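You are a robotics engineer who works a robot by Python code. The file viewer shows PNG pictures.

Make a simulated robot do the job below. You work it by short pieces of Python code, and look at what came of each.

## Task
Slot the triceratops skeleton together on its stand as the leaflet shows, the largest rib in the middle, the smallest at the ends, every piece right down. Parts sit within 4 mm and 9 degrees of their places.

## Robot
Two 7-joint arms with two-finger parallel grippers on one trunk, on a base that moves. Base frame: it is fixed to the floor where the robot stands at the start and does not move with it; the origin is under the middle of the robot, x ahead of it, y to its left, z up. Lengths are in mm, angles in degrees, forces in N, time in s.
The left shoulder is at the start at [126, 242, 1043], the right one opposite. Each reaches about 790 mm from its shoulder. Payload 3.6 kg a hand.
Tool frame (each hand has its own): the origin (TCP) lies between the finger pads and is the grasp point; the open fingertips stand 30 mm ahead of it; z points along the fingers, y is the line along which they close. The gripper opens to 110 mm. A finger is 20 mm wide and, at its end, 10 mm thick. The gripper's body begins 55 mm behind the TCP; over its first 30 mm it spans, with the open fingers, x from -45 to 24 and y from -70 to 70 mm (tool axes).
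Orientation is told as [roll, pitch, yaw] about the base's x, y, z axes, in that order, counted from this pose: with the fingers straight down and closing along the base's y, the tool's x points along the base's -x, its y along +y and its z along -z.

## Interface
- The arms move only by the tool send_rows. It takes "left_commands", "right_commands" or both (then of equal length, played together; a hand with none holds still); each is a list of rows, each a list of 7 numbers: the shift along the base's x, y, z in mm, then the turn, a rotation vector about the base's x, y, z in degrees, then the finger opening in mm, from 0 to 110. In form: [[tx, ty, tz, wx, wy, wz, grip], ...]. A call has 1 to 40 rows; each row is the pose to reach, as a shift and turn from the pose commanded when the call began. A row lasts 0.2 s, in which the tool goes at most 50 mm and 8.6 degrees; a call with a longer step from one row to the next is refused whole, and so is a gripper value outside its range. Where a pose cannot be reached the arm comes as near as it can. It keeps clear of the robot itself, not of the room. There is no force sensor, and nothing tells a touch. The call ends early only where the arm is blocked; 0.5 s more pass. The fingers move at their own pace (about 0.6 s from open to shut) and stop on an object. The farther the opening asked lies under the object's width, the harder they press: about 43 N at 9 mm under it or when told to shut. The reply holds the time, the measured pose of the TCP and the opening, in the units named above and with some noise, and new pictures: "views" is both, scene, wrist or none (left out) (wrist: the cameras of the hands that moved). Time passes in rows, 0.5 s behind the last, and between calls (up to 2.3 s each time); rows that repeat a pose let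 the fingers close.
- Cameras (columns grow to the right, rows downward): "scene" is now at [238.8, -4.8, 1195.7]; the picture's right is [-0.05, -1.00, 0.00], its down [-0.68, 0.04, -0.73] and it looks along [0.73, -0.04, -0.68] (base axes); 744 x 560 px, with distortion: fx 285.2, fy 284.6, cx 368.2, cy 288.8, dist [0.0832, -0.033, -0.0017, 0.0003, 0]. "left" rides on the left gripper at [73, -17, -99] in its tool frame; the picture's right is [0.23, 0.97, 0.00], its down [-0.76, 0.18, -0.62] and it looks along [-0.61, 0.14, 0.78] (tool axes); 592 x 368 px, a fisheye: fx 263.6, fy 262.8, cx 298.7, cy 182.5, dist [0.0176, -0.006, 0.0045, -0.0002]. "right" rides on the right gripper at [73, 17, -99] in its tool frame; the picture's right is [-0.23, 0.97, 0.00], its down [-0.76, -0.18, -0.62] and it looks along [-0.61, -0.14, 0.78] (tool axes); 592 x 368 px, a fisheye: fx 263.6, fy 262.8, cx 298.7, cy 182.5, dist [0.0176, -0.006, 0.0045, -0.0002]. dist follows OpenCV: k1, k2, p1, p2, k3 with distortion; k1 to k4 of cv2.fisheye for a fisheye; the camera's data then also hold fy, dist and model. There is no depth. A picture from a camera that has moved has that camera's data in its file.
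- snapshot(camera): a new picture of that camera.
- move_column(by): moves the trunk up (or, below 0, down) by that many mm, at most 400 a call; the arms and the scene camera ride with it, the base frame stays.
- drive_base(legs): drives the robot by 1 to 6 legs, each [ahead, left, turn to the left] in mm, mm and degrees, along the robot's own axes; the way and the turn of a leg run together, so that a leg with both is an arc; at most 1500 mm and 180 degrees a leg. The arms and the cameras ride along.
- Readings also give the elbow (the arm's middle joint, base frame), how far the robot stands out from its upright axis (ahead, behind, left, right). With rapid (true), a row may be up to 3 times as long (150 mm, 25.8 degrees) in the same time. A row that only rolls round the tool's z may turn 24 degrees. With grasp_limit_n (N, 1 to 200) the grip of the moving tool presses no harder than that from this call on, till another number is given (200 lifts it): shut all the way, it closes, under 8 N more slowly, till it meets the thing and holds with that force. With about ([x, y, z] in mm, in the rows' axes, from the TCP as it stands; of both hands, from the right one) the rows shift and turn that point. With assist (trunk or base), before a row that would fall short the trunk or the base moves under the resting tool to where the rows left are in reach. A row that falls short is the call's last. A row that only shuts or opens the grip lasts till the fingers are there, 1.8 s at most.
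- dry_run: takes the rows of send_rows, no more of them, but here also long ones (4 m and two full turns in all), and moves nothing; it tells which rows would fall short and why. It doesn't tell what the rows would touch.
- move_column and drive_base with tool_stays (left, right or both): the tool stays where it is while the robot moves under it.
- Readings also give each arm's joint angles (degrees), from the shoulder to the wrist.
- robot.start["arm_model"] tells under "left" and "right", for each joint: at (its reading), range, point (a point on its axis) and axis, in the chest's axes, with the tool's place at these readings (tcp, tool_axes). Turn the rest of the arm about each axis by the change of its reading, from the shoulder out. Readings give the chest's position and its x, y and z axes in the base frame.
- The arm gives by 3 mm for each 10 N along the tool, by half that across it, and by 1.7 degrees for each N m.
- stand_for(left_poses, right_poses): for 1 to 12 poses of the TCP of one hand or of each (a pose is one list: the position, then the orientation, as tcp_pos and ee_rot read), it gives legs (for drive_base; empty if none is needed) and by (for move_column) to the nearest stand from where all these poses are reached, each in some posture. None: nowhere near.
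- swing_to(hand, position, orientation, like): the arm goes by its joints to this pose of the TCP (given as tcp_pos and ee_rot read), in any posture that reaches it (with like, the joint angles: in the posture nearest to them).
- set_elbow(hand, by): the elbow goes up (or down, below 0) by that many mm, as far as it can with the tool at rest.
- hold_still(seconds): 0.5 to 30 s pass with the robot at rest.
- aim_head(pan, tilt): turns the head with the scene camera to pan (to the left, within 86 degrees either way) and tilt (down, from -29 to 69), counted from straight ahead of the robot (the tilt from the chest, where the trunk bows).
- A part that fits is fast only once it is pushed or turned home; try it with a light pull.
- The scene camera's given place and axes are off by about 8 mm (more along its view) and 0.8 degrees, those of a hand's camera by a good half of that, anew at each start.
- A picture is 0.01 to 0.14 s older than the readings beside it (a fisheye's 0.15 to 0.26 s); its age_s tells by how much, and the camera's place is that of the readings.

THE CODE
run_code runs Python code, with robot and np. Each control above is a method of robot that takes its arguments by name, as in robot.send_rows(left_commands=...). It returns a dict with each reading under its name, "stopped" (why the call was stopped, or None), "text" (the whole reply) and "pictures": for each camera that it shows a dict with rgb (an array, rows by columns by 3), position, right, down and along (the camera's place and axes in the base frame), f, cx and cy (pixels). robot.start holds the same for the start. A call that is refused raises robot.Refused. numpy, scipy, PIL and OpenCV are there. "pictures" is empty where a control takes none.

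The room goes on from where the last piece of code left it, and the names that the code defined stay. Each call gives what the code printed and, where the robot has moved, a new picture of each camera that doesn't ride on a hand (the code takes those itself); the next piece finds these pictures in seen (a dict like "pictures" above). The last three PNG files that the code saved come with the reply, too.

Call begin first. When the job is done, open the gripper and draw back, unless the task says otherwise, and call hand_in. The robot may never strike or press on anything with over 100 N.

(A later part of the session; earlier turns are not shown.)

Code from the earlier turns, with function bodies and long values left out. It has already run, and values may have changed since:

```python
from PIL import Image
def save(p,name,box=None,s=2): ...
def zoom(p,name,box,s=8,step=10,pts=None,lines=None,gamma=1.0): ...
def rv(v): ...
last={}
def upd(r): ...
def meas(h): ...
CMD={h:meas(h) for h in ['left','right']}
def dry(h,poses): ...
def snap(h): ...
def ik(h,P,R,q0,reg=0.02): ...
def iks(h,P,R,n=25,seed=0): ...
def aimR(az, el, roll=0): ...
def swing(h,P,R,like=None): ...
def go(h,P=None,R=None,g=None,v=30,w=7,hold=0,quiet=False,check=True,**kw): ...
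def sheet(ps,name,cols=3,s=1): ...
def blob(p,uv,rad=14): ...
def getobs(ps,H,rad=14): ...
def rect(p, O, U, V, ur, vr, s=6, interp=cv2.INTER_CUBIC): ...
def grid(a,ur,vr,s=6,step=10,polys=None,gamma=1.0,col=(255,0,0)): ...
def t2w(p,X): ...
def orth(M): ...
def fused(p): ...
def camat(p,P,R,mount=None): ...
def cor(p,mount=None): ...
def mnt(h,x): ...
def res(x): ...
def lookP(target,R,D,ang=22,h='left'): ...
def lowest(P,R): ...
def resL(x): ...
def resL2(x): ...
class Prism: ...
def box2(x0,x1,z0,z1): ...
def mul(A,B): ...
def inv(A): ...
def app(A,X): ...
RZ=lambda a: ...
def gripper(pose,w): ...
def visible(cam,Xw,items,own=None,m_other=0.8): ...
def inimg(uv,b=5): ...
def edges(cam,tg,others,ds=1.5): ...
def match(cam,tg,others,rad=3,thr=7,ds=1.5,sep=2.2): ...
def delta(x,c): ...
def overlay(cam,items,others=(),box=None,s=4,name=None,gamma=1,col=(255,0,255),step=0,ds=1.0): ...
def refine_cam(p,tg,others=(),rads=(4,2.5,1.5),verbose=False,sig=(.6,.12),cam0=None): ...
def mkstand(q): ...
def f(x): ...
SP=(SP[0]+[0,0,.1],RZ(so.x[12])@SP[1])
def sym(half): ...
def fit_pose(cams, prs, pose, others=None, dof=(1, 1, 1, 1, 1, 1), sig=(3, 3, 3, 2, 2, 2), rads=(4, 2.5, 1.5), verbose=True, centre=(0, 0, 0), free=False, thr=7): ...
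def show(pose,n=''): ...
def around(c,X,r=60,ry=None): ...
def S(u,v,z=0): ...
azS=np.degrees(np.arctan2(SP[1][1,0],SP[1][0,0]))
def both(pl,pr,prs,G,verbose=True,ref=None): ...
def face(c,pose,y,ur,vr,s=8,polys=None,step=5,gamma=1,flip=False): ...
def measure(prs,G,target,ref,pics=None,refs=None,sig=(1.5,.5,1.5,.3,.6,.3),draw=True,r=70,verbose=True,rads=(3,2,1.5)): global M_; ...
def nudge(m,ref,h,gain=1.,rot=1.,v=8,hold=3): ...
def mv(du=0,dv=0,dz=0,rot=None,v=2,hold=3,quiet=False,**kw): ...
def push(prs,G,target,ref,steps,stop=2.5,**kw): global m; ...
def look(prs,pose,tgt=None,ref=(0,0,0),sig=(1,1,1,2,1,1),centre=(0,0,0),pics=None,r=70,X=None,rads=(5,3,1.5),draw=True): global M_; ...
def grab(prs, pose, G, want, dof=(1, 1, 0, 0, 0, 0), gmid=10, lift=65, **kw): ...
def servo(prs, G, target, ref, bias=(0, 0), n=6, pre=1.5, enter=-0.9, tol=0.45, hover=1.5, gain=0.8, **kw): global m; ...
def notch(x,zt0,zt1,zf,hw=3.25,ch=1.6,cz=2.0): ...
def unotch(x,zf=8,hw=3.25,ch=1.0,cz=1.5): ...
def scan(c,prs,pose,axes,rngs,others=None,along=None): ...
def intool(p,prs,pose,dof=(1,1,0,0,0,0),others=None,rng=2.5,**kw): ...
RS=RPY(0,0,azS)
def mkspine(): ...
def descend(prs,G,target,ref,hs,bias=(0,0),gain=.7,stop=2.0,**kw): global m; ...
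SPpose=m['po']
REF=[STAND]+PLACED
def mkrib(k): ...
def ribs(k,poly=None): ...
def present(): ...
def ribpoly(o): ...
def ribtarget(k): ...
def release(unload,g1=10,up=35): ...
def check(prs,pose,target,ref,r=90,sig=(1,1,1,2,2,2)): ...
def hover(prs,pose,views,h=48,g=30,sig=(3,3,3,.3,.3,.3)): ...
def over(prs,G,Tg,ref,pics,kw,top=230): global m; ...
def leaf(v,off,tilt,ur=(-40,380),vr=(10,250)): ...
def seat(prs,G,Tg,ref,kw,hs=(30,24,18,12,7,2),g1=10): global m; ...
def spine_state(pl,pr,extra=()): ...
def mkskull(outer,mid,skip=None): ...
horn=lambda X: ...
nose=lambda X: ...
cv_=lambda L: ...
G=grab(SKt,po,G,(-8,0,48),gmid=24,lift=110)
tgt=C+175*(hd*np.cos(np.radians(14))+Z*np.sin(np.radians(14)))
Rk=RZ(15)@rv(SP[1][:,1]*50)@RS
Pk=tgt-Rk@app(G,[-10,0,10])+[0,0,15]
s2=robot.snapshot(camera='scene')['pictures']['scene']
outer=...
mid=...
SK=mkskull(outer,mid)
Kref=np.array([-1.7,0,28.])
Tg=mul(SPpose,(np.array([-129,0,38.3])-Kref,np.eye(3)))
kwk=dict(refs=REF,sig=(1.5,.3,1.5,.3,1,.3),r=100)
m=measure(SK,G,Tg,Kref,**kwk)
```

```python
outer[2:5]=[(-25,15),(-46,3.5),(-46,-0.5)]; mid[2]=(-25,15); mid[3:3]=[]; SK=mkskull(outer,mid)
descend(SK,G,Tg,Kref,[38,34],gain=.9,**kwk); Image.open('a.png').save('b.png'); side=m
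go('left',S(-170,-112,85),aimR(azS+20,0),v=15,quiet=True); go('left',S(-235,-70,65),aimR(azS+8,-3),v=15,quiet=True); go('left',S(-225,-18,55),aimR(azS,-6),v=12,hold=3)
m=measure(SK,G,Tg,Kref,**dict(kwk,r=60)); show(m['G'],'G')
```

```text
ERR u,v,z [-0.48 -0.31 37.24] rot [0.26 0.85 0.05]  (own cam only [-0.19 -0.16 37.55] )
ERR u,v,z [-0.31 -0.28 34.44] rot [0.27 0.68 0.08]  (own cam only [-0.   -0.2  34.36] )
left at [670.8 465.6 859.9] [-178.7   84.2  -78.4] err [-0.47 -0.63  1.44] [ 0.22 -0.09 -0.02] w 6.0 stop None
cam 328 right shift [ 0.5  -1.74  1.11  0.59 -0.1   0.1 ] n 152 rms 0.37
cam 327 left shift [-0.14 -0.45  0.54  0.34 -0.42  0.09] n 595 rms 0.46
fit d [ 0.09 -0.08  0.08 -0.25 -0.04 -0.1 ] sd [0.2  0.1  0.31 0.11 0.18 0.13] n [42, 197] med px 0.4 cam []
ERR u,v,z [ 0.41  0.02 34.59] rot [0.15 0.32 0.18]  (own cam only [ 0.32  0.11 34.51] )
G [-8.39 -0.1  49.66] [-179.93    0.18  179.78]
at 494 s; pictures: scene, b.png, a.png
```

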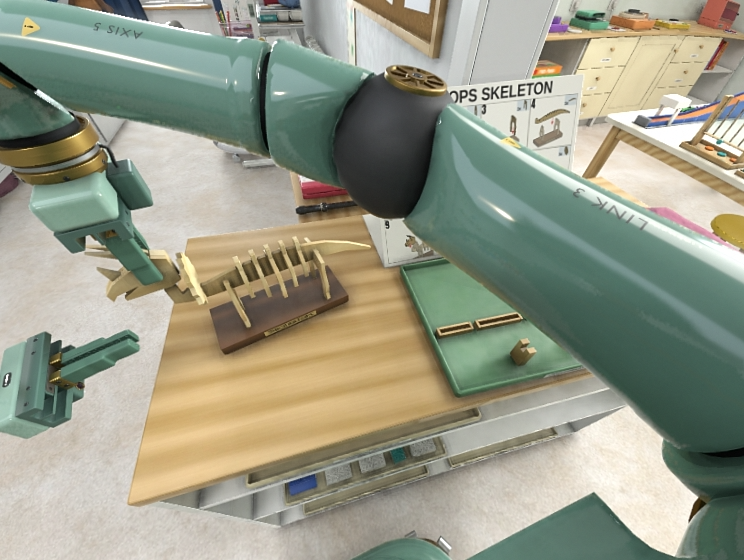

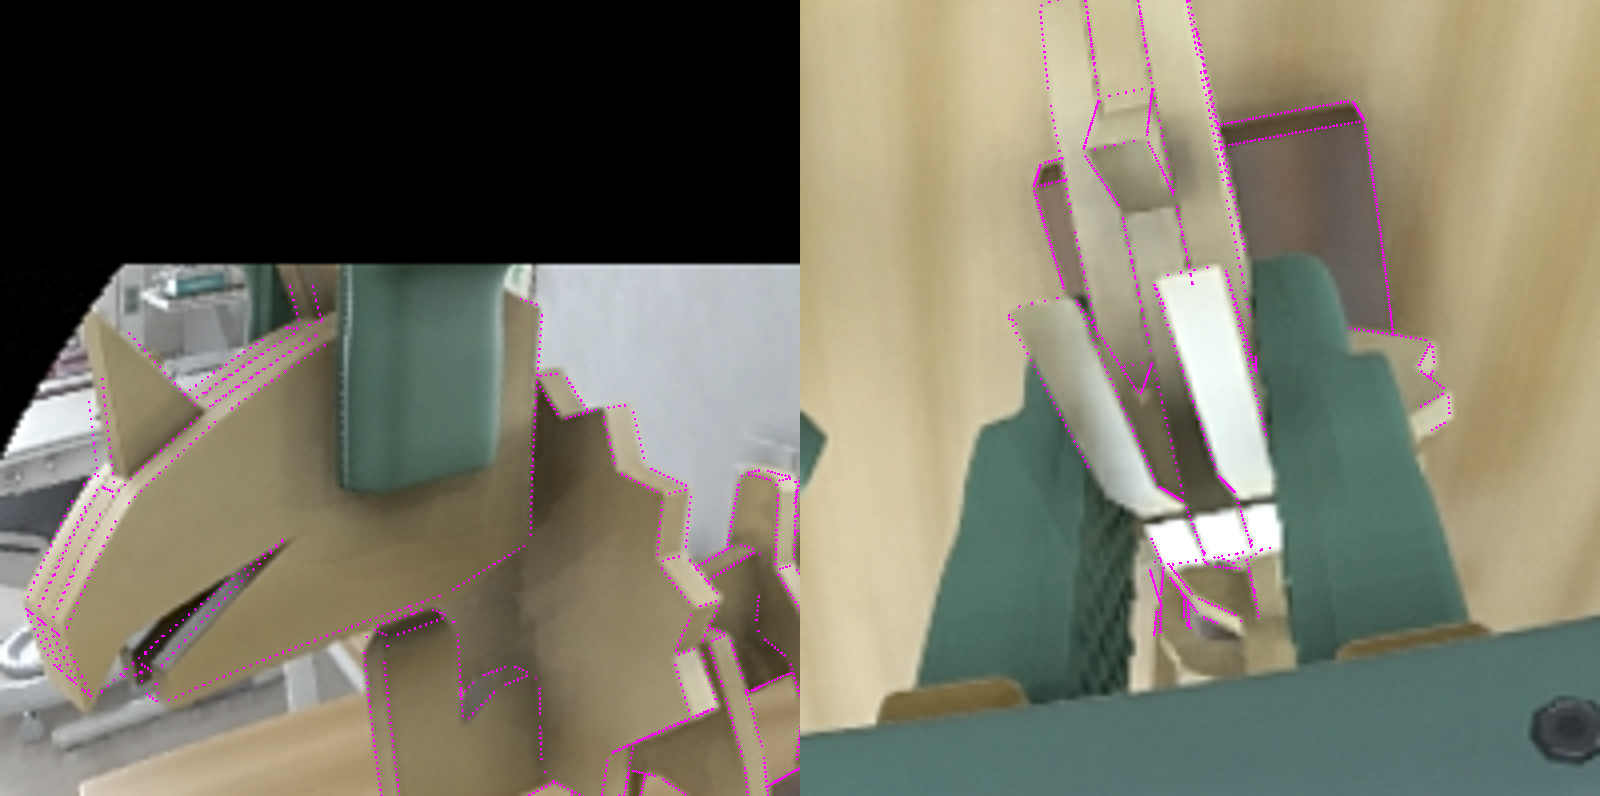

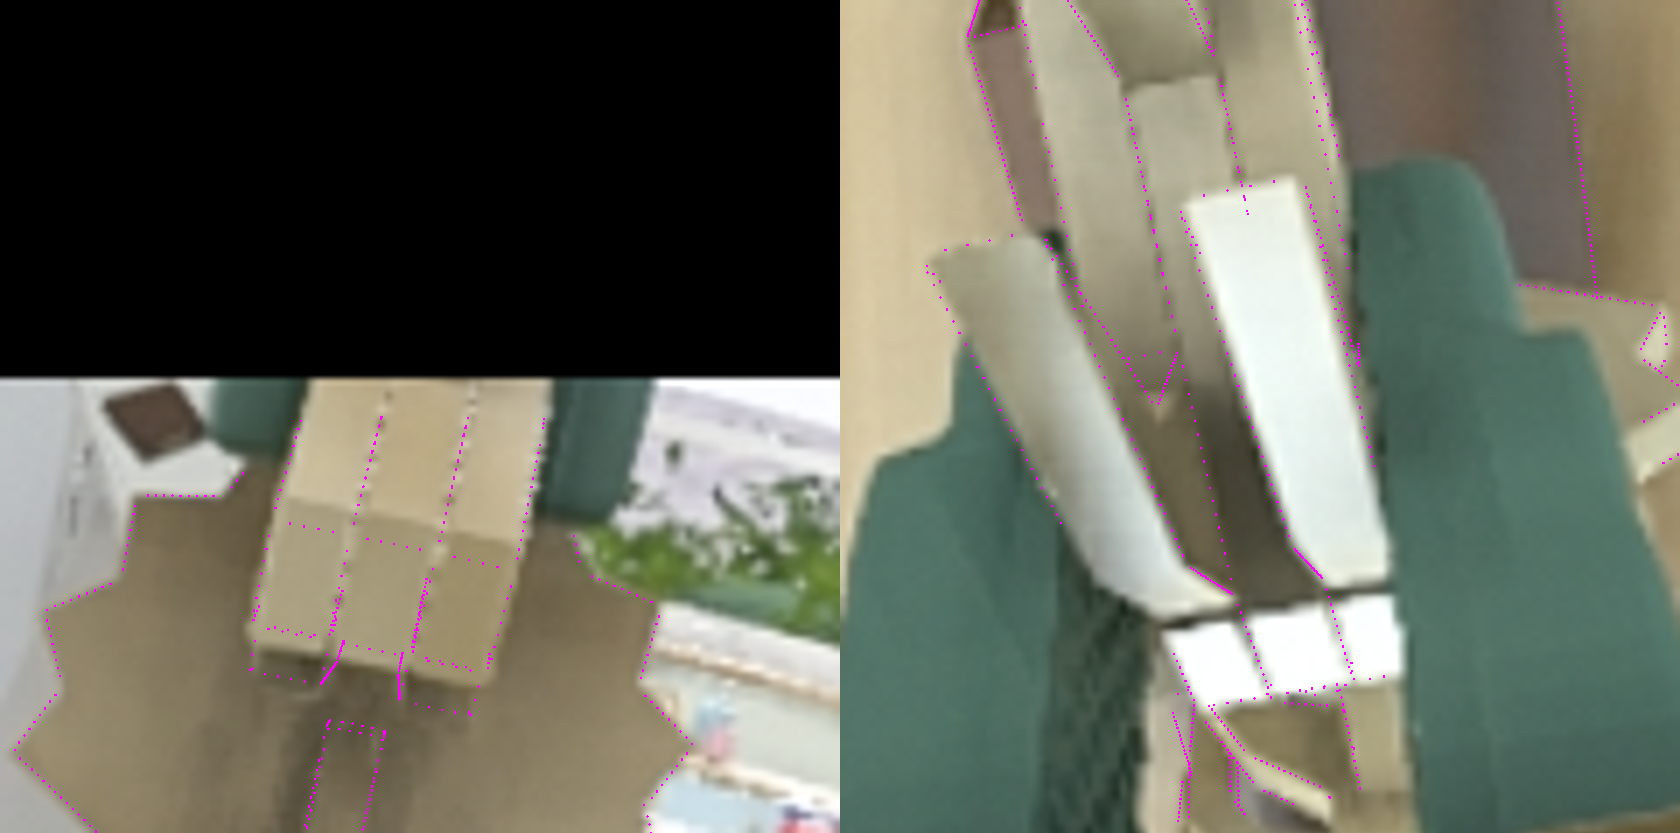

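```python
descend(SK,G,Tg,Kref,[30,26],gain=.7,stop=1.8,**kwk)
print(m['e'])
spine_state(*m['pics'],[(q,m['po']) for q in SK])
print(meas('right'))
```

```text
ERR u,v,z [-0.9  -0.42 30.08] rot [-0.33  0.29  0.29]  (own cam only [-0.5  -0.34 29.29] )
ERR u,v,z [-0.19 -0.2  25.55] rot [0.09 0.23 0.01]  (own cam only [ 0.11 -0.16 24.8 ] )
[-0.19 -0.2  25.55]
   spine at front/hind notch [-0.11 -0.2  -1.14] [-0.11 -1.19  0.92]
(array([704.7, 381.1, 961.7]), array([[-0.18,  0.98,  0.  ],
       [ 0.98,  0.18,  0.01],
       [ 0.01,  0.  , -1.  ]]))
at 495 s; pictures: scene, a.png
```

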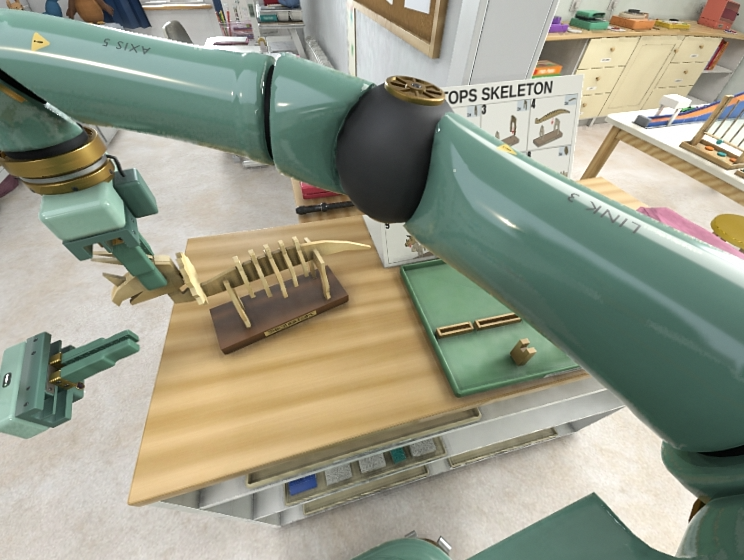

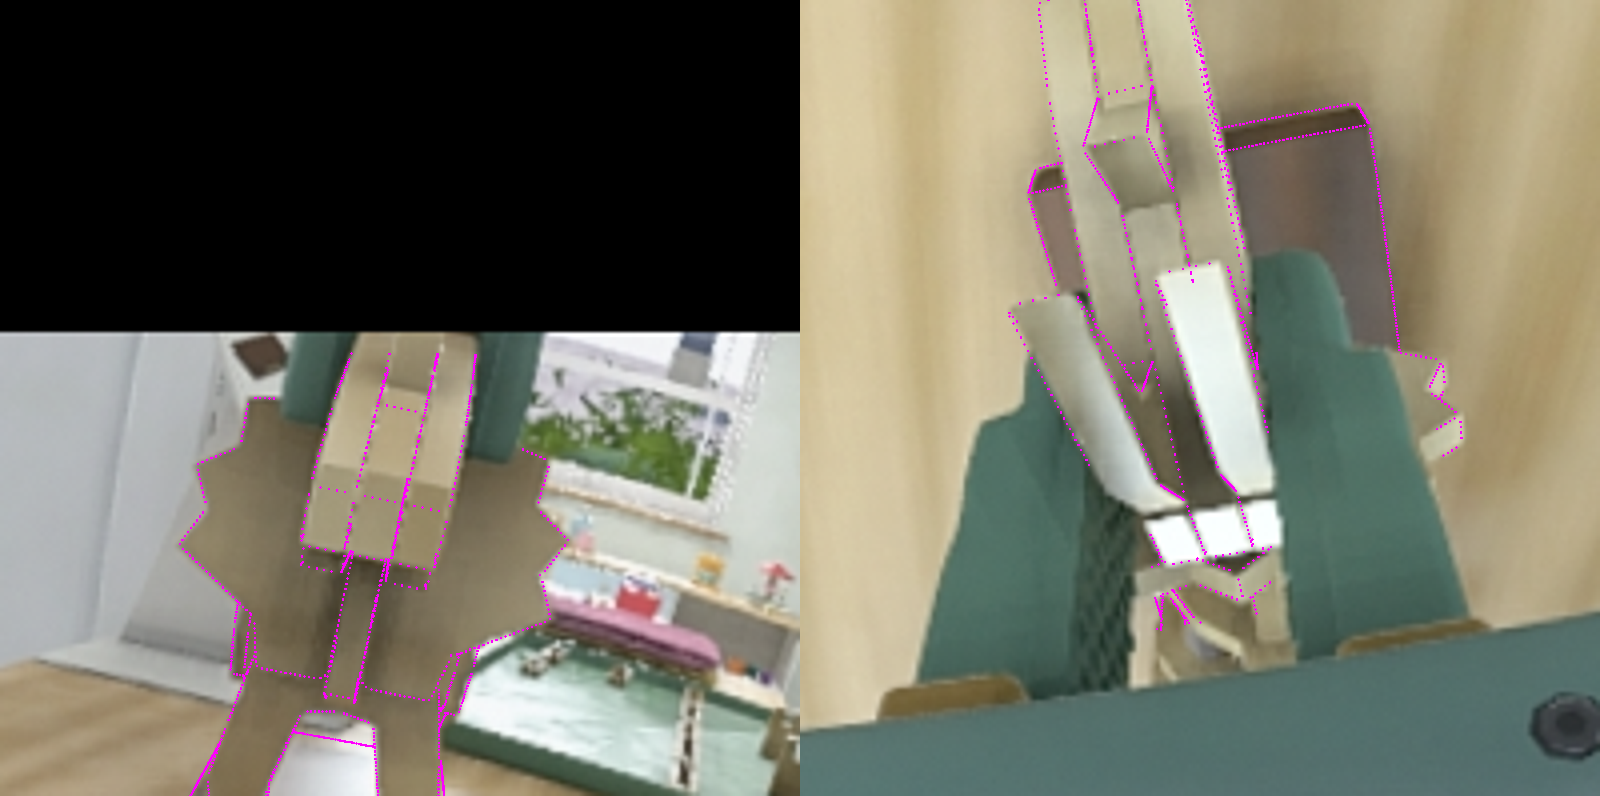

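```python
import inspect
from PIL import Image
def tailcrop():
    p=robot.snapshot(camera='scene')['pictures']['scene']
    return p['rgb'][215:325,200:400].copy()
T0=tailcrop()
mv(0,0,6)
m=measure(SK,G,Tg,Kref,**kwk); spine_state(*m['pics'],[(q,m['po']) for q in SK])
T1=tailcrop()
im=np.vstack([T0,T1,np.clip(128+2*(T0.astype(int)-T1.astype(int)),0,255).astype(np.uint8)])
Image.fromarray(im).resize((1200,1980),Image.BICUBIC).save('b.png')
```

```text
right at [705.2 381.2 968.5] [  0.1   0.3 -79.7] err [ 0.22 -1.3   0.  ] [ 0.31 -0.04 -0.03] w 17.9 stop None
cam 334 right shift [-0.13 -1.44 -0.25  0.53 -0.08  0.01] n 140 rms 0.42
cam 333 left shift [-0.05 -0.58  1.07  0.81 -0.31  0.23] n 586 rms 0.49
fit d [ 0.14 -0.1   0.09 -0.36 -0.08  0.  ] sd [0.13 0.09 0.19 0.1  0.17 0.12] n [56, 200] med px 0.37 cam []
ERR u,v,z [ 0.35  0.69 31.3 ] rot [0.04 0.21 0.18]  (own cam only [ 0.21  0.79 31.22] )
   spine at front/hind notch [-0.21 -0.32 -0.18] [-0.21 -1.66  0.48]
at 497 s; pictures: scene, a.png, b.png
```

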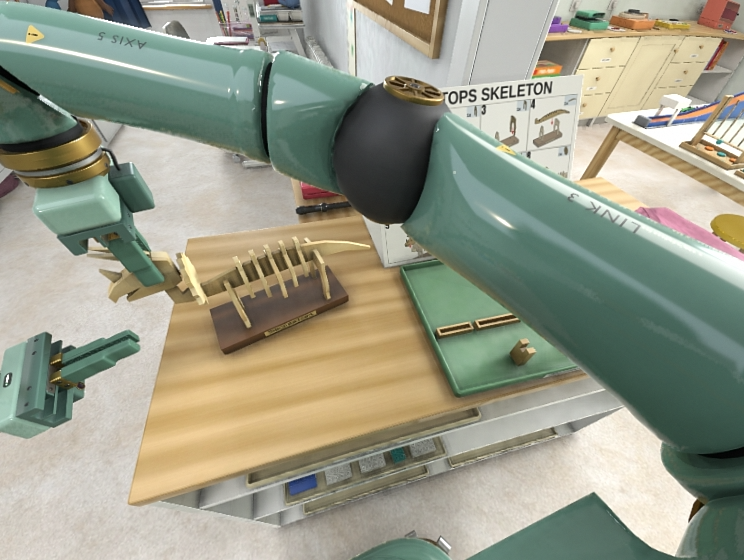

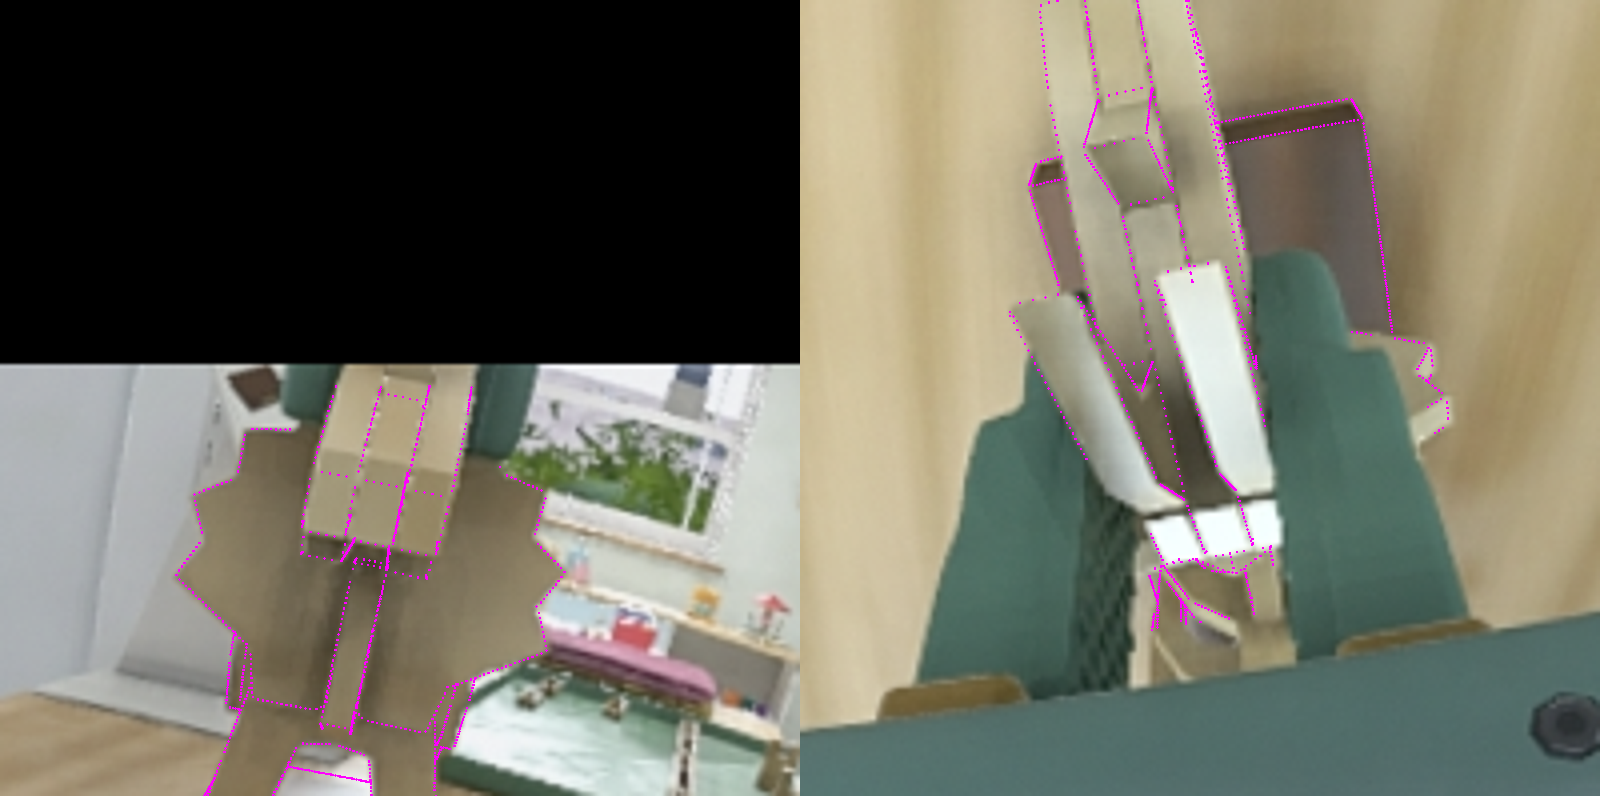

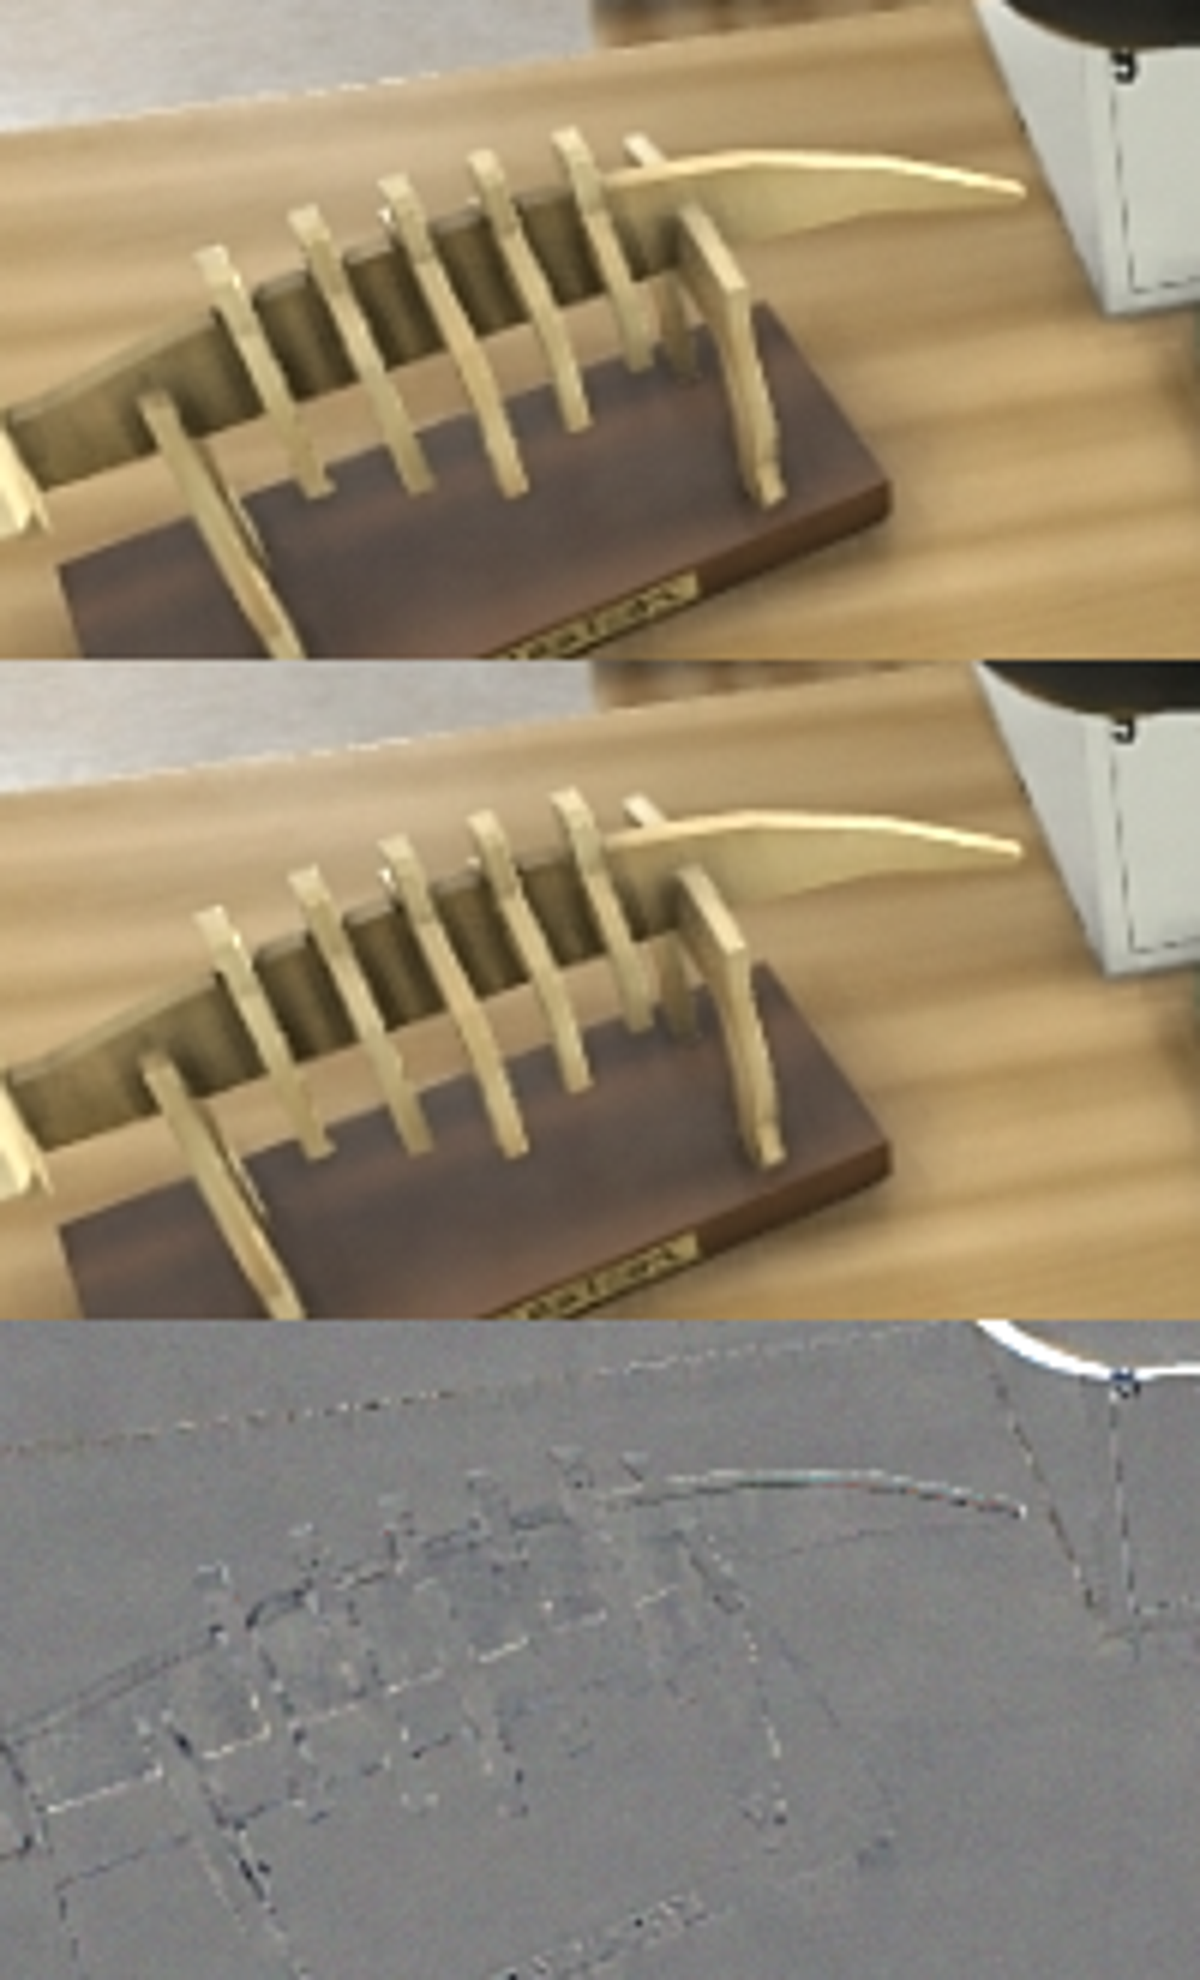

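```python
import cv2
from scipy import ndimage as ndi, optimize as opt
def gshift(A,B,box):
    x0,y0,x1,y1=box
    a=ndi.gaussian_filter(A.astype(float).mean(2),0.8); b=ndi.gaussian_filter(B.astype(float).mean(2),0.8)
    yy,xx=np.mgrid[y0:y1,x0:x1].astype(float)
    ta=a[y0:y1,x0:x1]; ta=(ta-ta.mean())/ta.std()
    def r(d):
        t=ndi.map_coordinates(b,[yy+d[1],xx+d[0]],order=3); t=(t-t.mean())/t.std()
        return (t-ta).ravel()
    best=min((opt.least_squares(r,[0,y]) for y in (0,-2,-5)),key=lambda s:s.cost)
    return best.x
def tail():
    T=tailcrop()
    a=gshift(T1,T,(118,16,173,38)); b=gshift(T1,T,(80,84,150,108))
    print('   tail shift px',np.round(a,2),'stand',np.round(b,2),'rel up px %.2f'%(b[1]-a[1]))
    return b[1]-a[1]
tail()
for h in [29.5,25.5,22,18.5]:
    descend(SK,G,Tg,Kref,[h],gain=.7,stop=1.8,**kwk)
    t=tail()
    if t>1.0 or m['e'][2]>h+1.8: break
```

```text
tail shift px [0. 0.] stand [-0.01  0.01] rel up px 0.00
ERR u,v,z [ 0.42 -0.97 29.44] rot [ 0.31 -0.06  0.13]  (own cam only [-0.19 -0.83 29.85] )
   tail shift px [0.04 0.  ] stand [ 0.04 -0.01] rel up px -0.01
ERR u,v,z [-0.88 -0.3  25.38] rot [0.09 0.09 0.06]  (own cam only [-0.97 -0.17 25.27] )
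   tail shift px [0.01 0.  ] stand [ 0.01 -0.01] rel up px -0.01
ERR u,v,z [ 0.49 -0.49 21.49] rot [0.05 0.08 0.01]  (own cam only [ 0.12 -0.32 21.78] )
   tail shift px [-0.07  0.05] stand [0.06 0.  ] rel up px -0.05
ERR u,v,z [-0.5  -0.19 19.32] rot [0.19 0.12 0.18]  (own cam only [-0.3  -0.1  18.65] )
   tail shift px [-0.01  0.05] stand [ 0.02 -0.02] rel up px -0.07
at 500 s; pictures: scene, a.png
```

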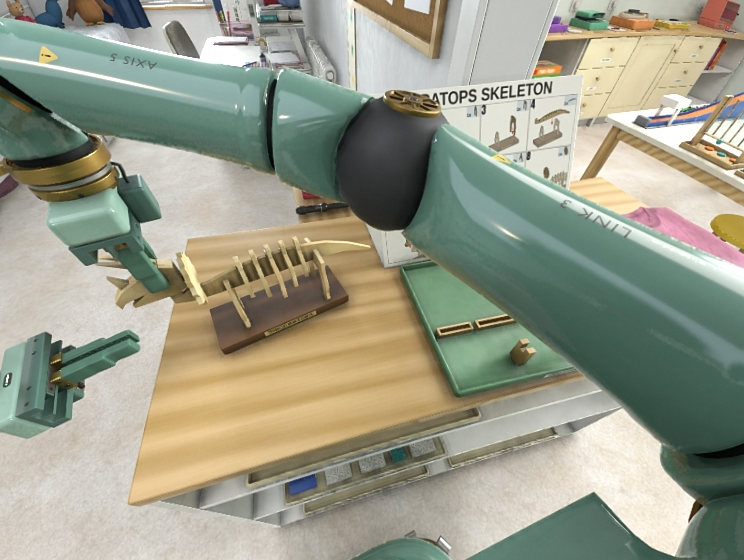

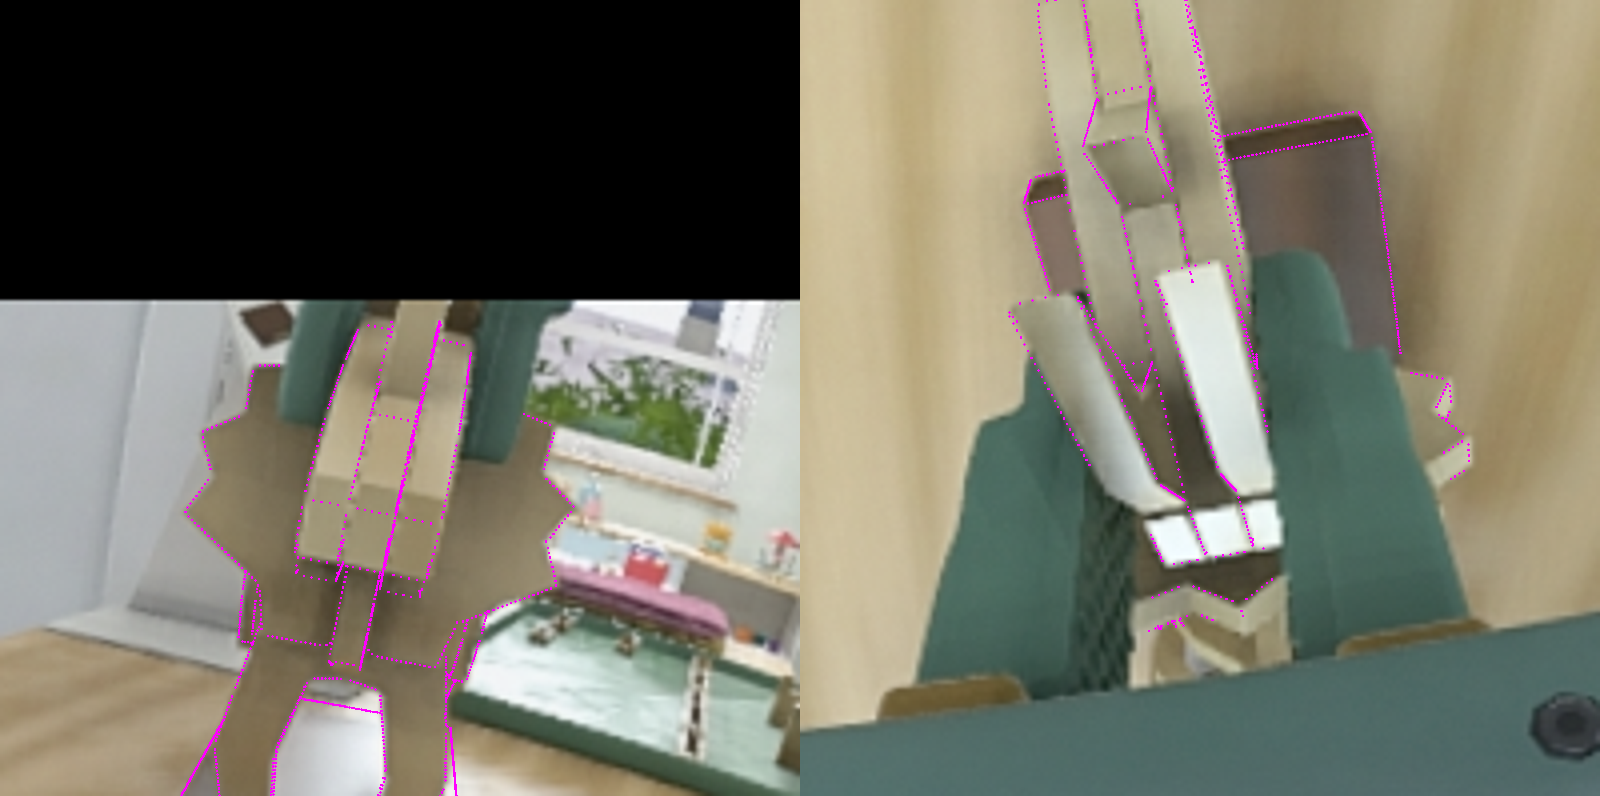

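```python
for h in [15,11.5,8.5,5.5,3]:
    descend(SK,G,Tg,Kref,[h],gain=.6,stop=1.8,**kwk)
    t=tail()
    if t>0.8 or m['e'][2]>h+1.8: break
print(meas('right')[0])
```

```text
ERR u,v,z [ 0.15 -0.22 15.3 ] rot [ 0.37 -0.03  0.1 ]  (own cam only [-0.19 -0.03 15.66] )
   tail shift px [ 0.07 -0.01] stand [ 0.05 -0.03] rel up px -0.02
ERR u,v,z [-1.38 -0.27 11.1 ] rot [ 0.41 -0.29  0.32]  (own cam only [-1.36 -0.15 10.91] )
   tail shift px [ 0.09 -0.03] stand [ 0.06 -0.01] rel up px 0.03
ERR u,v,z [-1.21  1.08  8.57] rot [ 0.22 -0.44  0.  ]  (own cam only [-1.43  1.24  8.72] )
   tail shift px [-0.01  0.14] stand [0.03 0.02] rel up px -0.11
ERR u,v,z [2.09 0.48 3.97] rot [-0.44 -0.91  0.6 ]  (own cam only [0.15 1.04 5.68] )
   tail shift px [ 0.03 -0.29] stand [0.06 0.02] rel up px 0.31
ERR u,v,z [-1.07 -0.22  5.08] rot [ 0.2  -0.32  0.3 ]  (own cam only [-0.98 -0.05  4.82] )
held up by 2.076713116788368
   tail shift px [-0.26 -0.11] stand [0.02 0.01] rel up px 0.12
[706.5 381.8 941.6]
at 504 s; pictures: scene, a.png
```

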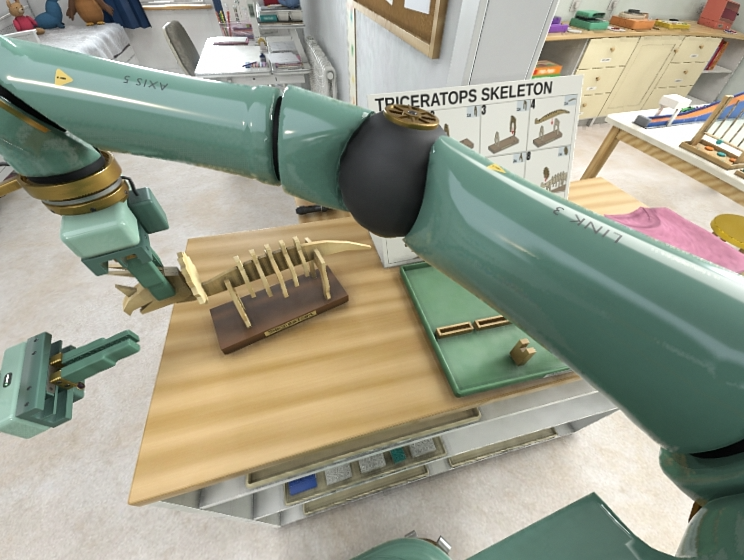

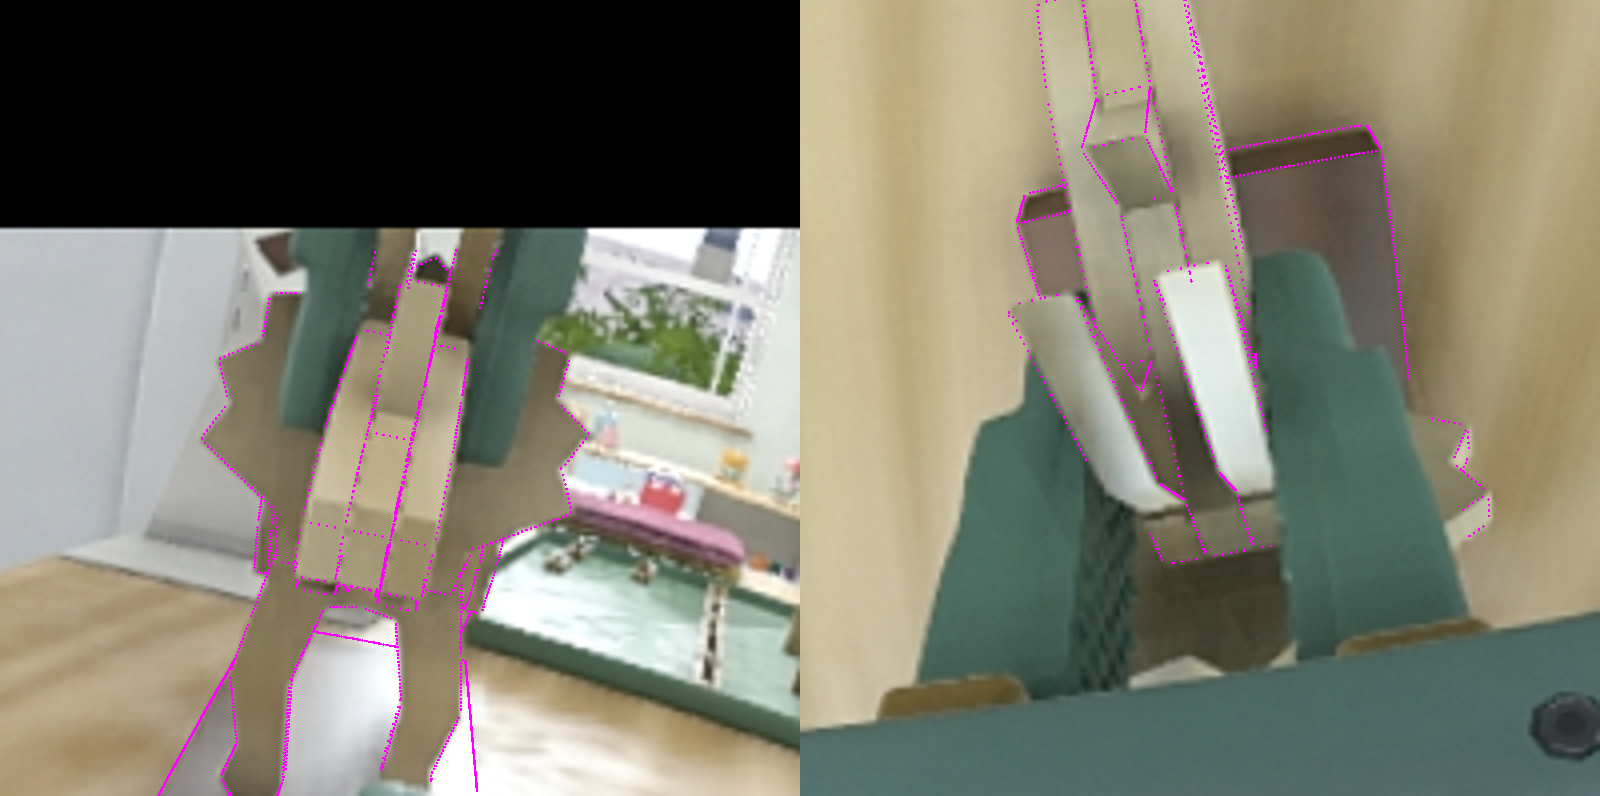

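```python
for dz in [-2,-1.5,-1.0,-1.0,-0.8,-0.8]:
    mv(0,0,dz,quiet=True)
    m=measure(SK,G,Tg,Kref,**kwk)
    t=tail()
    print('cmd',np.round(CMD['right'][0],1),'meas',np.round(meas('right')[0],1))
    if t>0.45: break
```

```text
cam 354 right shift [-0.89  0.63 -1.01  0.01 -0.53  0.04] n 103 rms 0.24
cam 353 left shift [-1.09 -0.35  0.35  0.48 -0.59  0.37] n 453 rms 0.46
fit d [-0.08 -0.12  0.34 -0.49 -0.06  0.09] sd [0.13 0.09 0.16 0.11 0.17 0.13] n [158, 204] med px 0.37 cam []
ERR u,v,z [-0.66 -0.1   2.62] rot [ 0.23 -0.32  0.3 ]  (own cam only [-0.58  0.03  2.28] )
   tail shift px [-0.37 -0.08] stand [0.07 0.06] rel up px 0.15
cmd [705.2 382.3 939.6] meas [705.5 380.4 940.4]
cam 356 right shift [-1.02 -0.99  0.19  0.1  -0.42  0.02] n 106 rms 0.38
cam 355 left shift [-1.15 -0.37  0.16  0.4  -0.48  0.52] n 423 rms 0.4
fit d [ 0.35 -0.16 -0.2  -0.39 -0.21  0.1 ] sd [0.17 0.1  0.17 0.11 0.19 0.14] n [168, 201] med px 0.34 cam []
ERR u,v,z [-0.82 -0.2   0.82] rot [ 0.29 -0.37  0.33]  (own cam only [-1.18 -0.05  1.02] )
   tail shift px [-0.49  0.05] stand [0.01 0.04] rel up px -0.02
cmd [705.2 382.3 938.1] meas [705.  382.2 937.8]
cam 358 right shift [-0.44 -0.02 -0.29  0.11 -0.47  0.03] n 101 rms 0.36
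cam 357 left shift [-1.01 -0.63  1.61  1.04 -0.38  0.33] n 413 rms 0.47
fit d [ 0.46 -0.12 -0.36 -0.36 -0.22  0.12] sd [0.18 0.1  0.18 0.1  0.19 0.14] n [170, 197] med px 0.34 cam []
ERR u,v,z [-0.56 -0.12 -0.88] rot [ 0.32 -0.42  0.32]  (own cam only [-1.01 -0.01 -0.51] )
   tail shift px [-0.64  0.  ] stand [0.02 0.08] rel up px 0.08
cmd [705.2 382.3 937.1] meas [704.7 381.  936.9]
cam 360 right shift [-1.62 -0.66 -0.36  0.01 -0.6   0.02] n 110 rms 0.33
cam 359 left shift [-1.08 -0.35  0.79  0.62 -0.46  0.56] n 417 rms 0.39
fit d [-0.04 -0.02  0.32 -0.5  -0.05  0.2 ] sd [0.13 0.1  0.16 0.1  0.16 0.14] n [197, 200] med px 0.36 cam []
ERR u,v,z [-1.09 -0.31 -1.4 ] rot [ 0.28 -0.36  0.4 ]  (own cam only [-1.05 -0.28 -1.72] )
   tail shift px [-0.47 -0.06] stand [0.06 0.07] rel up px 0.13
cmd [705.2 382.3 936.1] meas [705.7 381.1 935.2]
cam 362 right shift [-1.34 -0.68 -0.43  0.04 -0.49 -0.01] n 104 rms 0.27
cam 361 left shift [-0.95 -0.39  0.9   0.69 -0.4   0.57] n 415 rms 0.38
fit d [ 0.06 -0.08  0.29 -0.49 -0.15  0.15] sd [0.15 0.1  0.17 0.11 0.18 0.14] n [178, 201] med px 0.35 cam []
ERR u,v,z [-1.01 -0.22 -1.51] rot [ 0.19 -0.41  0.31]  (own cam only [-1.07 -0.13 -1.8 ] )
   tail shift px [-0.39 -0.04] stand [0.03 0.08] rel up px 0.12
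cmd [705.2 382.3 935.3] meas [705.6 381.2 935.2]
cam 364 right shift [ 0.16 -0.57  0.11  0.46 -0.34  0.02] n 99 rms 0.32
cam 363 left shift [-0.64 -0.07  1.07  0.58 -0.39  0.39] n 407 rms 0.38
fit d [ 0.19  0.    0.09 -0.34 -0.17  0.04] sd [0.15 0.09 0.18 0.09 0.18 0.12] n [194, 197] med px 0.32 cam []
ERR u,v,z [-0.8  -0.27 -1.84] rot [ 0.3  -0.01  0.22]  (own cam only [-0.99 -0.28 -1.93] )
   tail shift px [-0.22 -0.77] stand [0.06 0.08] rel up px 0.85
cmd [705.2 382.3 934.5] meas [703.2 381.2 934.2]
at 510 s; pictures: scene, a.png
```

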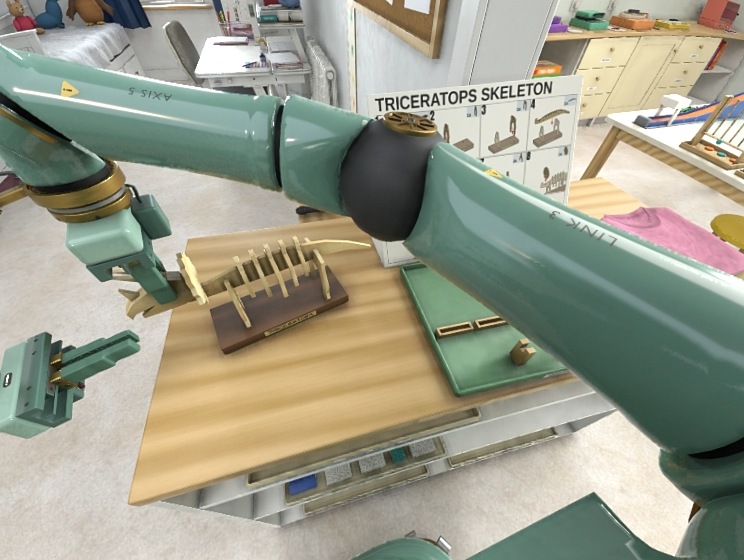

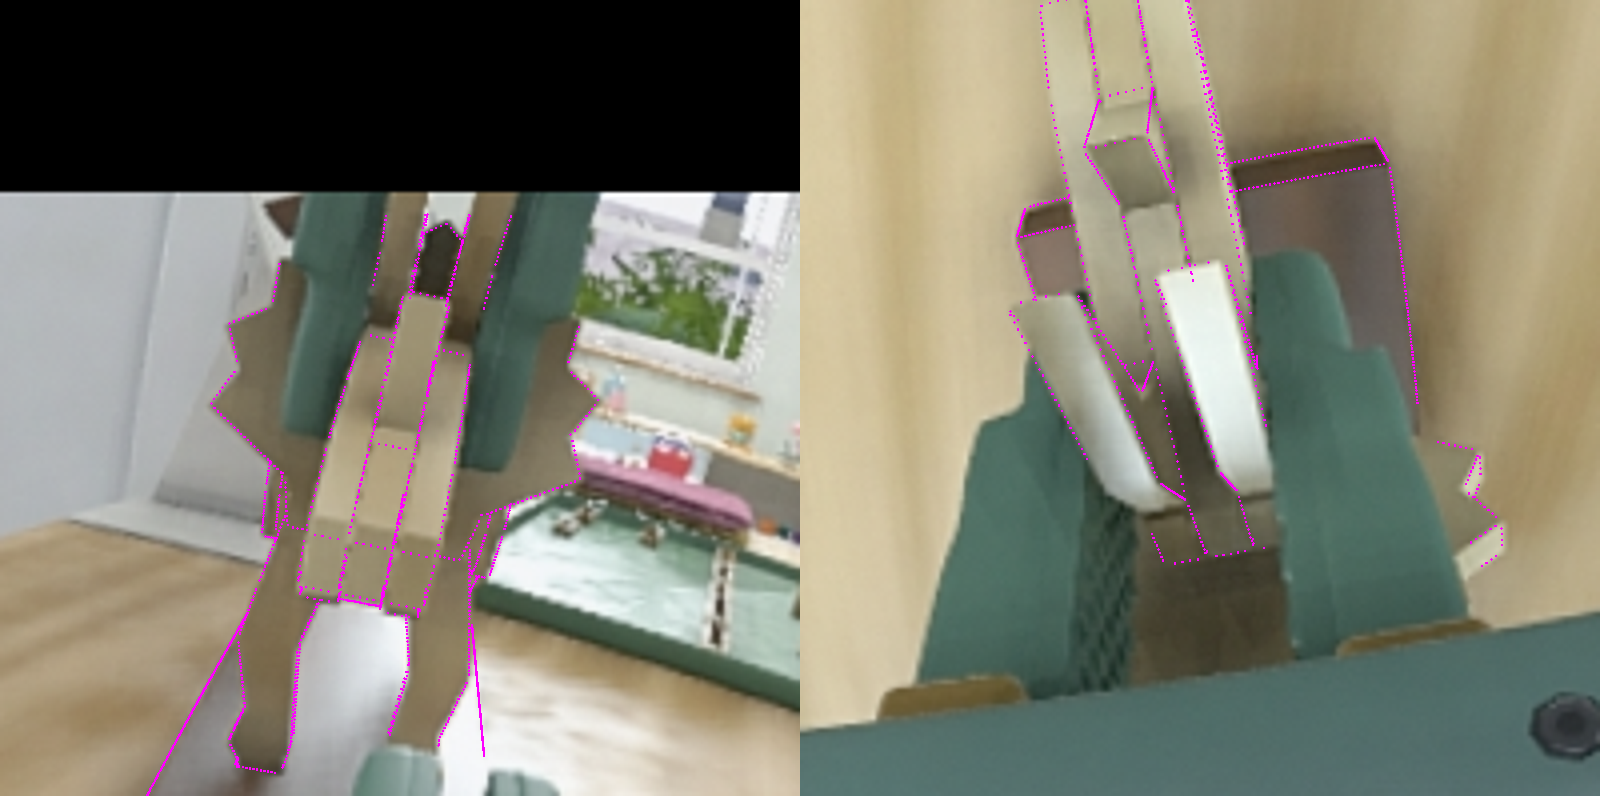

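```python
mv(0,0,0.6,quiet=True); tail()
P,R=CMD['right']
go('right',P,R,g=26,hold=3,check=False); tail()
go('right',P,R,g=40,hold=2,check=False); tail()
mv(0,0,25,v=40); tail()
mv(0,0,40,v=60); tail()
print(last['right']['elbow'] if 'right' in last and 'elbow' in last['right'] else [k for k in last])
check(SK,m['po'],Tg,Kref)
```

```text
tail shift px [-0.55 -0.24] stand [0.05 0.04] rel up px 0.28
right at [705.7 380.8 934.2] [  0.1   0.3 -79.7] err [ 0.46 -1.5  -0.92] [ 0.31 -0.04 -0.03] w 25.9 stop None
   tail shift px [-0.67 -0.02] stand [0.   0.01] rel up px 0.03
right at [705.3 381.5 934.8] [ -0.    0.3 -79.7] err [ 0.06 -0.8  -0.32] [ 0.3   0.05 -0.03] w 39.9 stop None
   tail shift px [-0.93 -0.02] stand [0.03 0.03] rel up px 0.05
right at [704.8 380.6 959.6] [ -0.    0.3 -79.7] err [-0.44 -1.7  -0.52] [ 0.3   0.05 -0.03] w 39.9 stop None
   tail shift px [ 0.   -0.08] stand [0.   0.05] rel up px 0.14
right at [704.8 381.3 999.9] [ -0.    0.3 -79.7] err [-0.44 -1.   -0.22] [ 0.3   0.05 -0.03] w 39.9 stop None
   tail shift px [ 0.02 -0.07] stand [-0.    0.02] rel up px 0.08
['stopped', 'text', 't', 'left_tcp_pos', 'left_ee_rot', 'left_width', 'left_joint angles', 'left_elbow', 'right_tcp_pos', 'right_ee_rot', 'right_width', 'right_joint angles', 'right_elbow', 'trunk travel left (down, up)', 'robot x, y, heading', 'stands out', 'chest position', 'chest axes', 'head pan, tilt', "right joints allow a turn about the tool's z of", "left joints allow a turn about the tool's z of", 'stopped in row 5 (right hand)']
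fit d [-0.93  0.33  1.03 -0.44 -1.4  -0.31] sd [0.13 0.08 0.17 0.1  0.19 0.12] n [182, 253] med px 0.31 cam []
SEAT u,v,z [-1.72  0.04 -0.8 ] rot [-0.13 -1.41 -0.1 ]
at 515 s; pictures: scene, a.png
```

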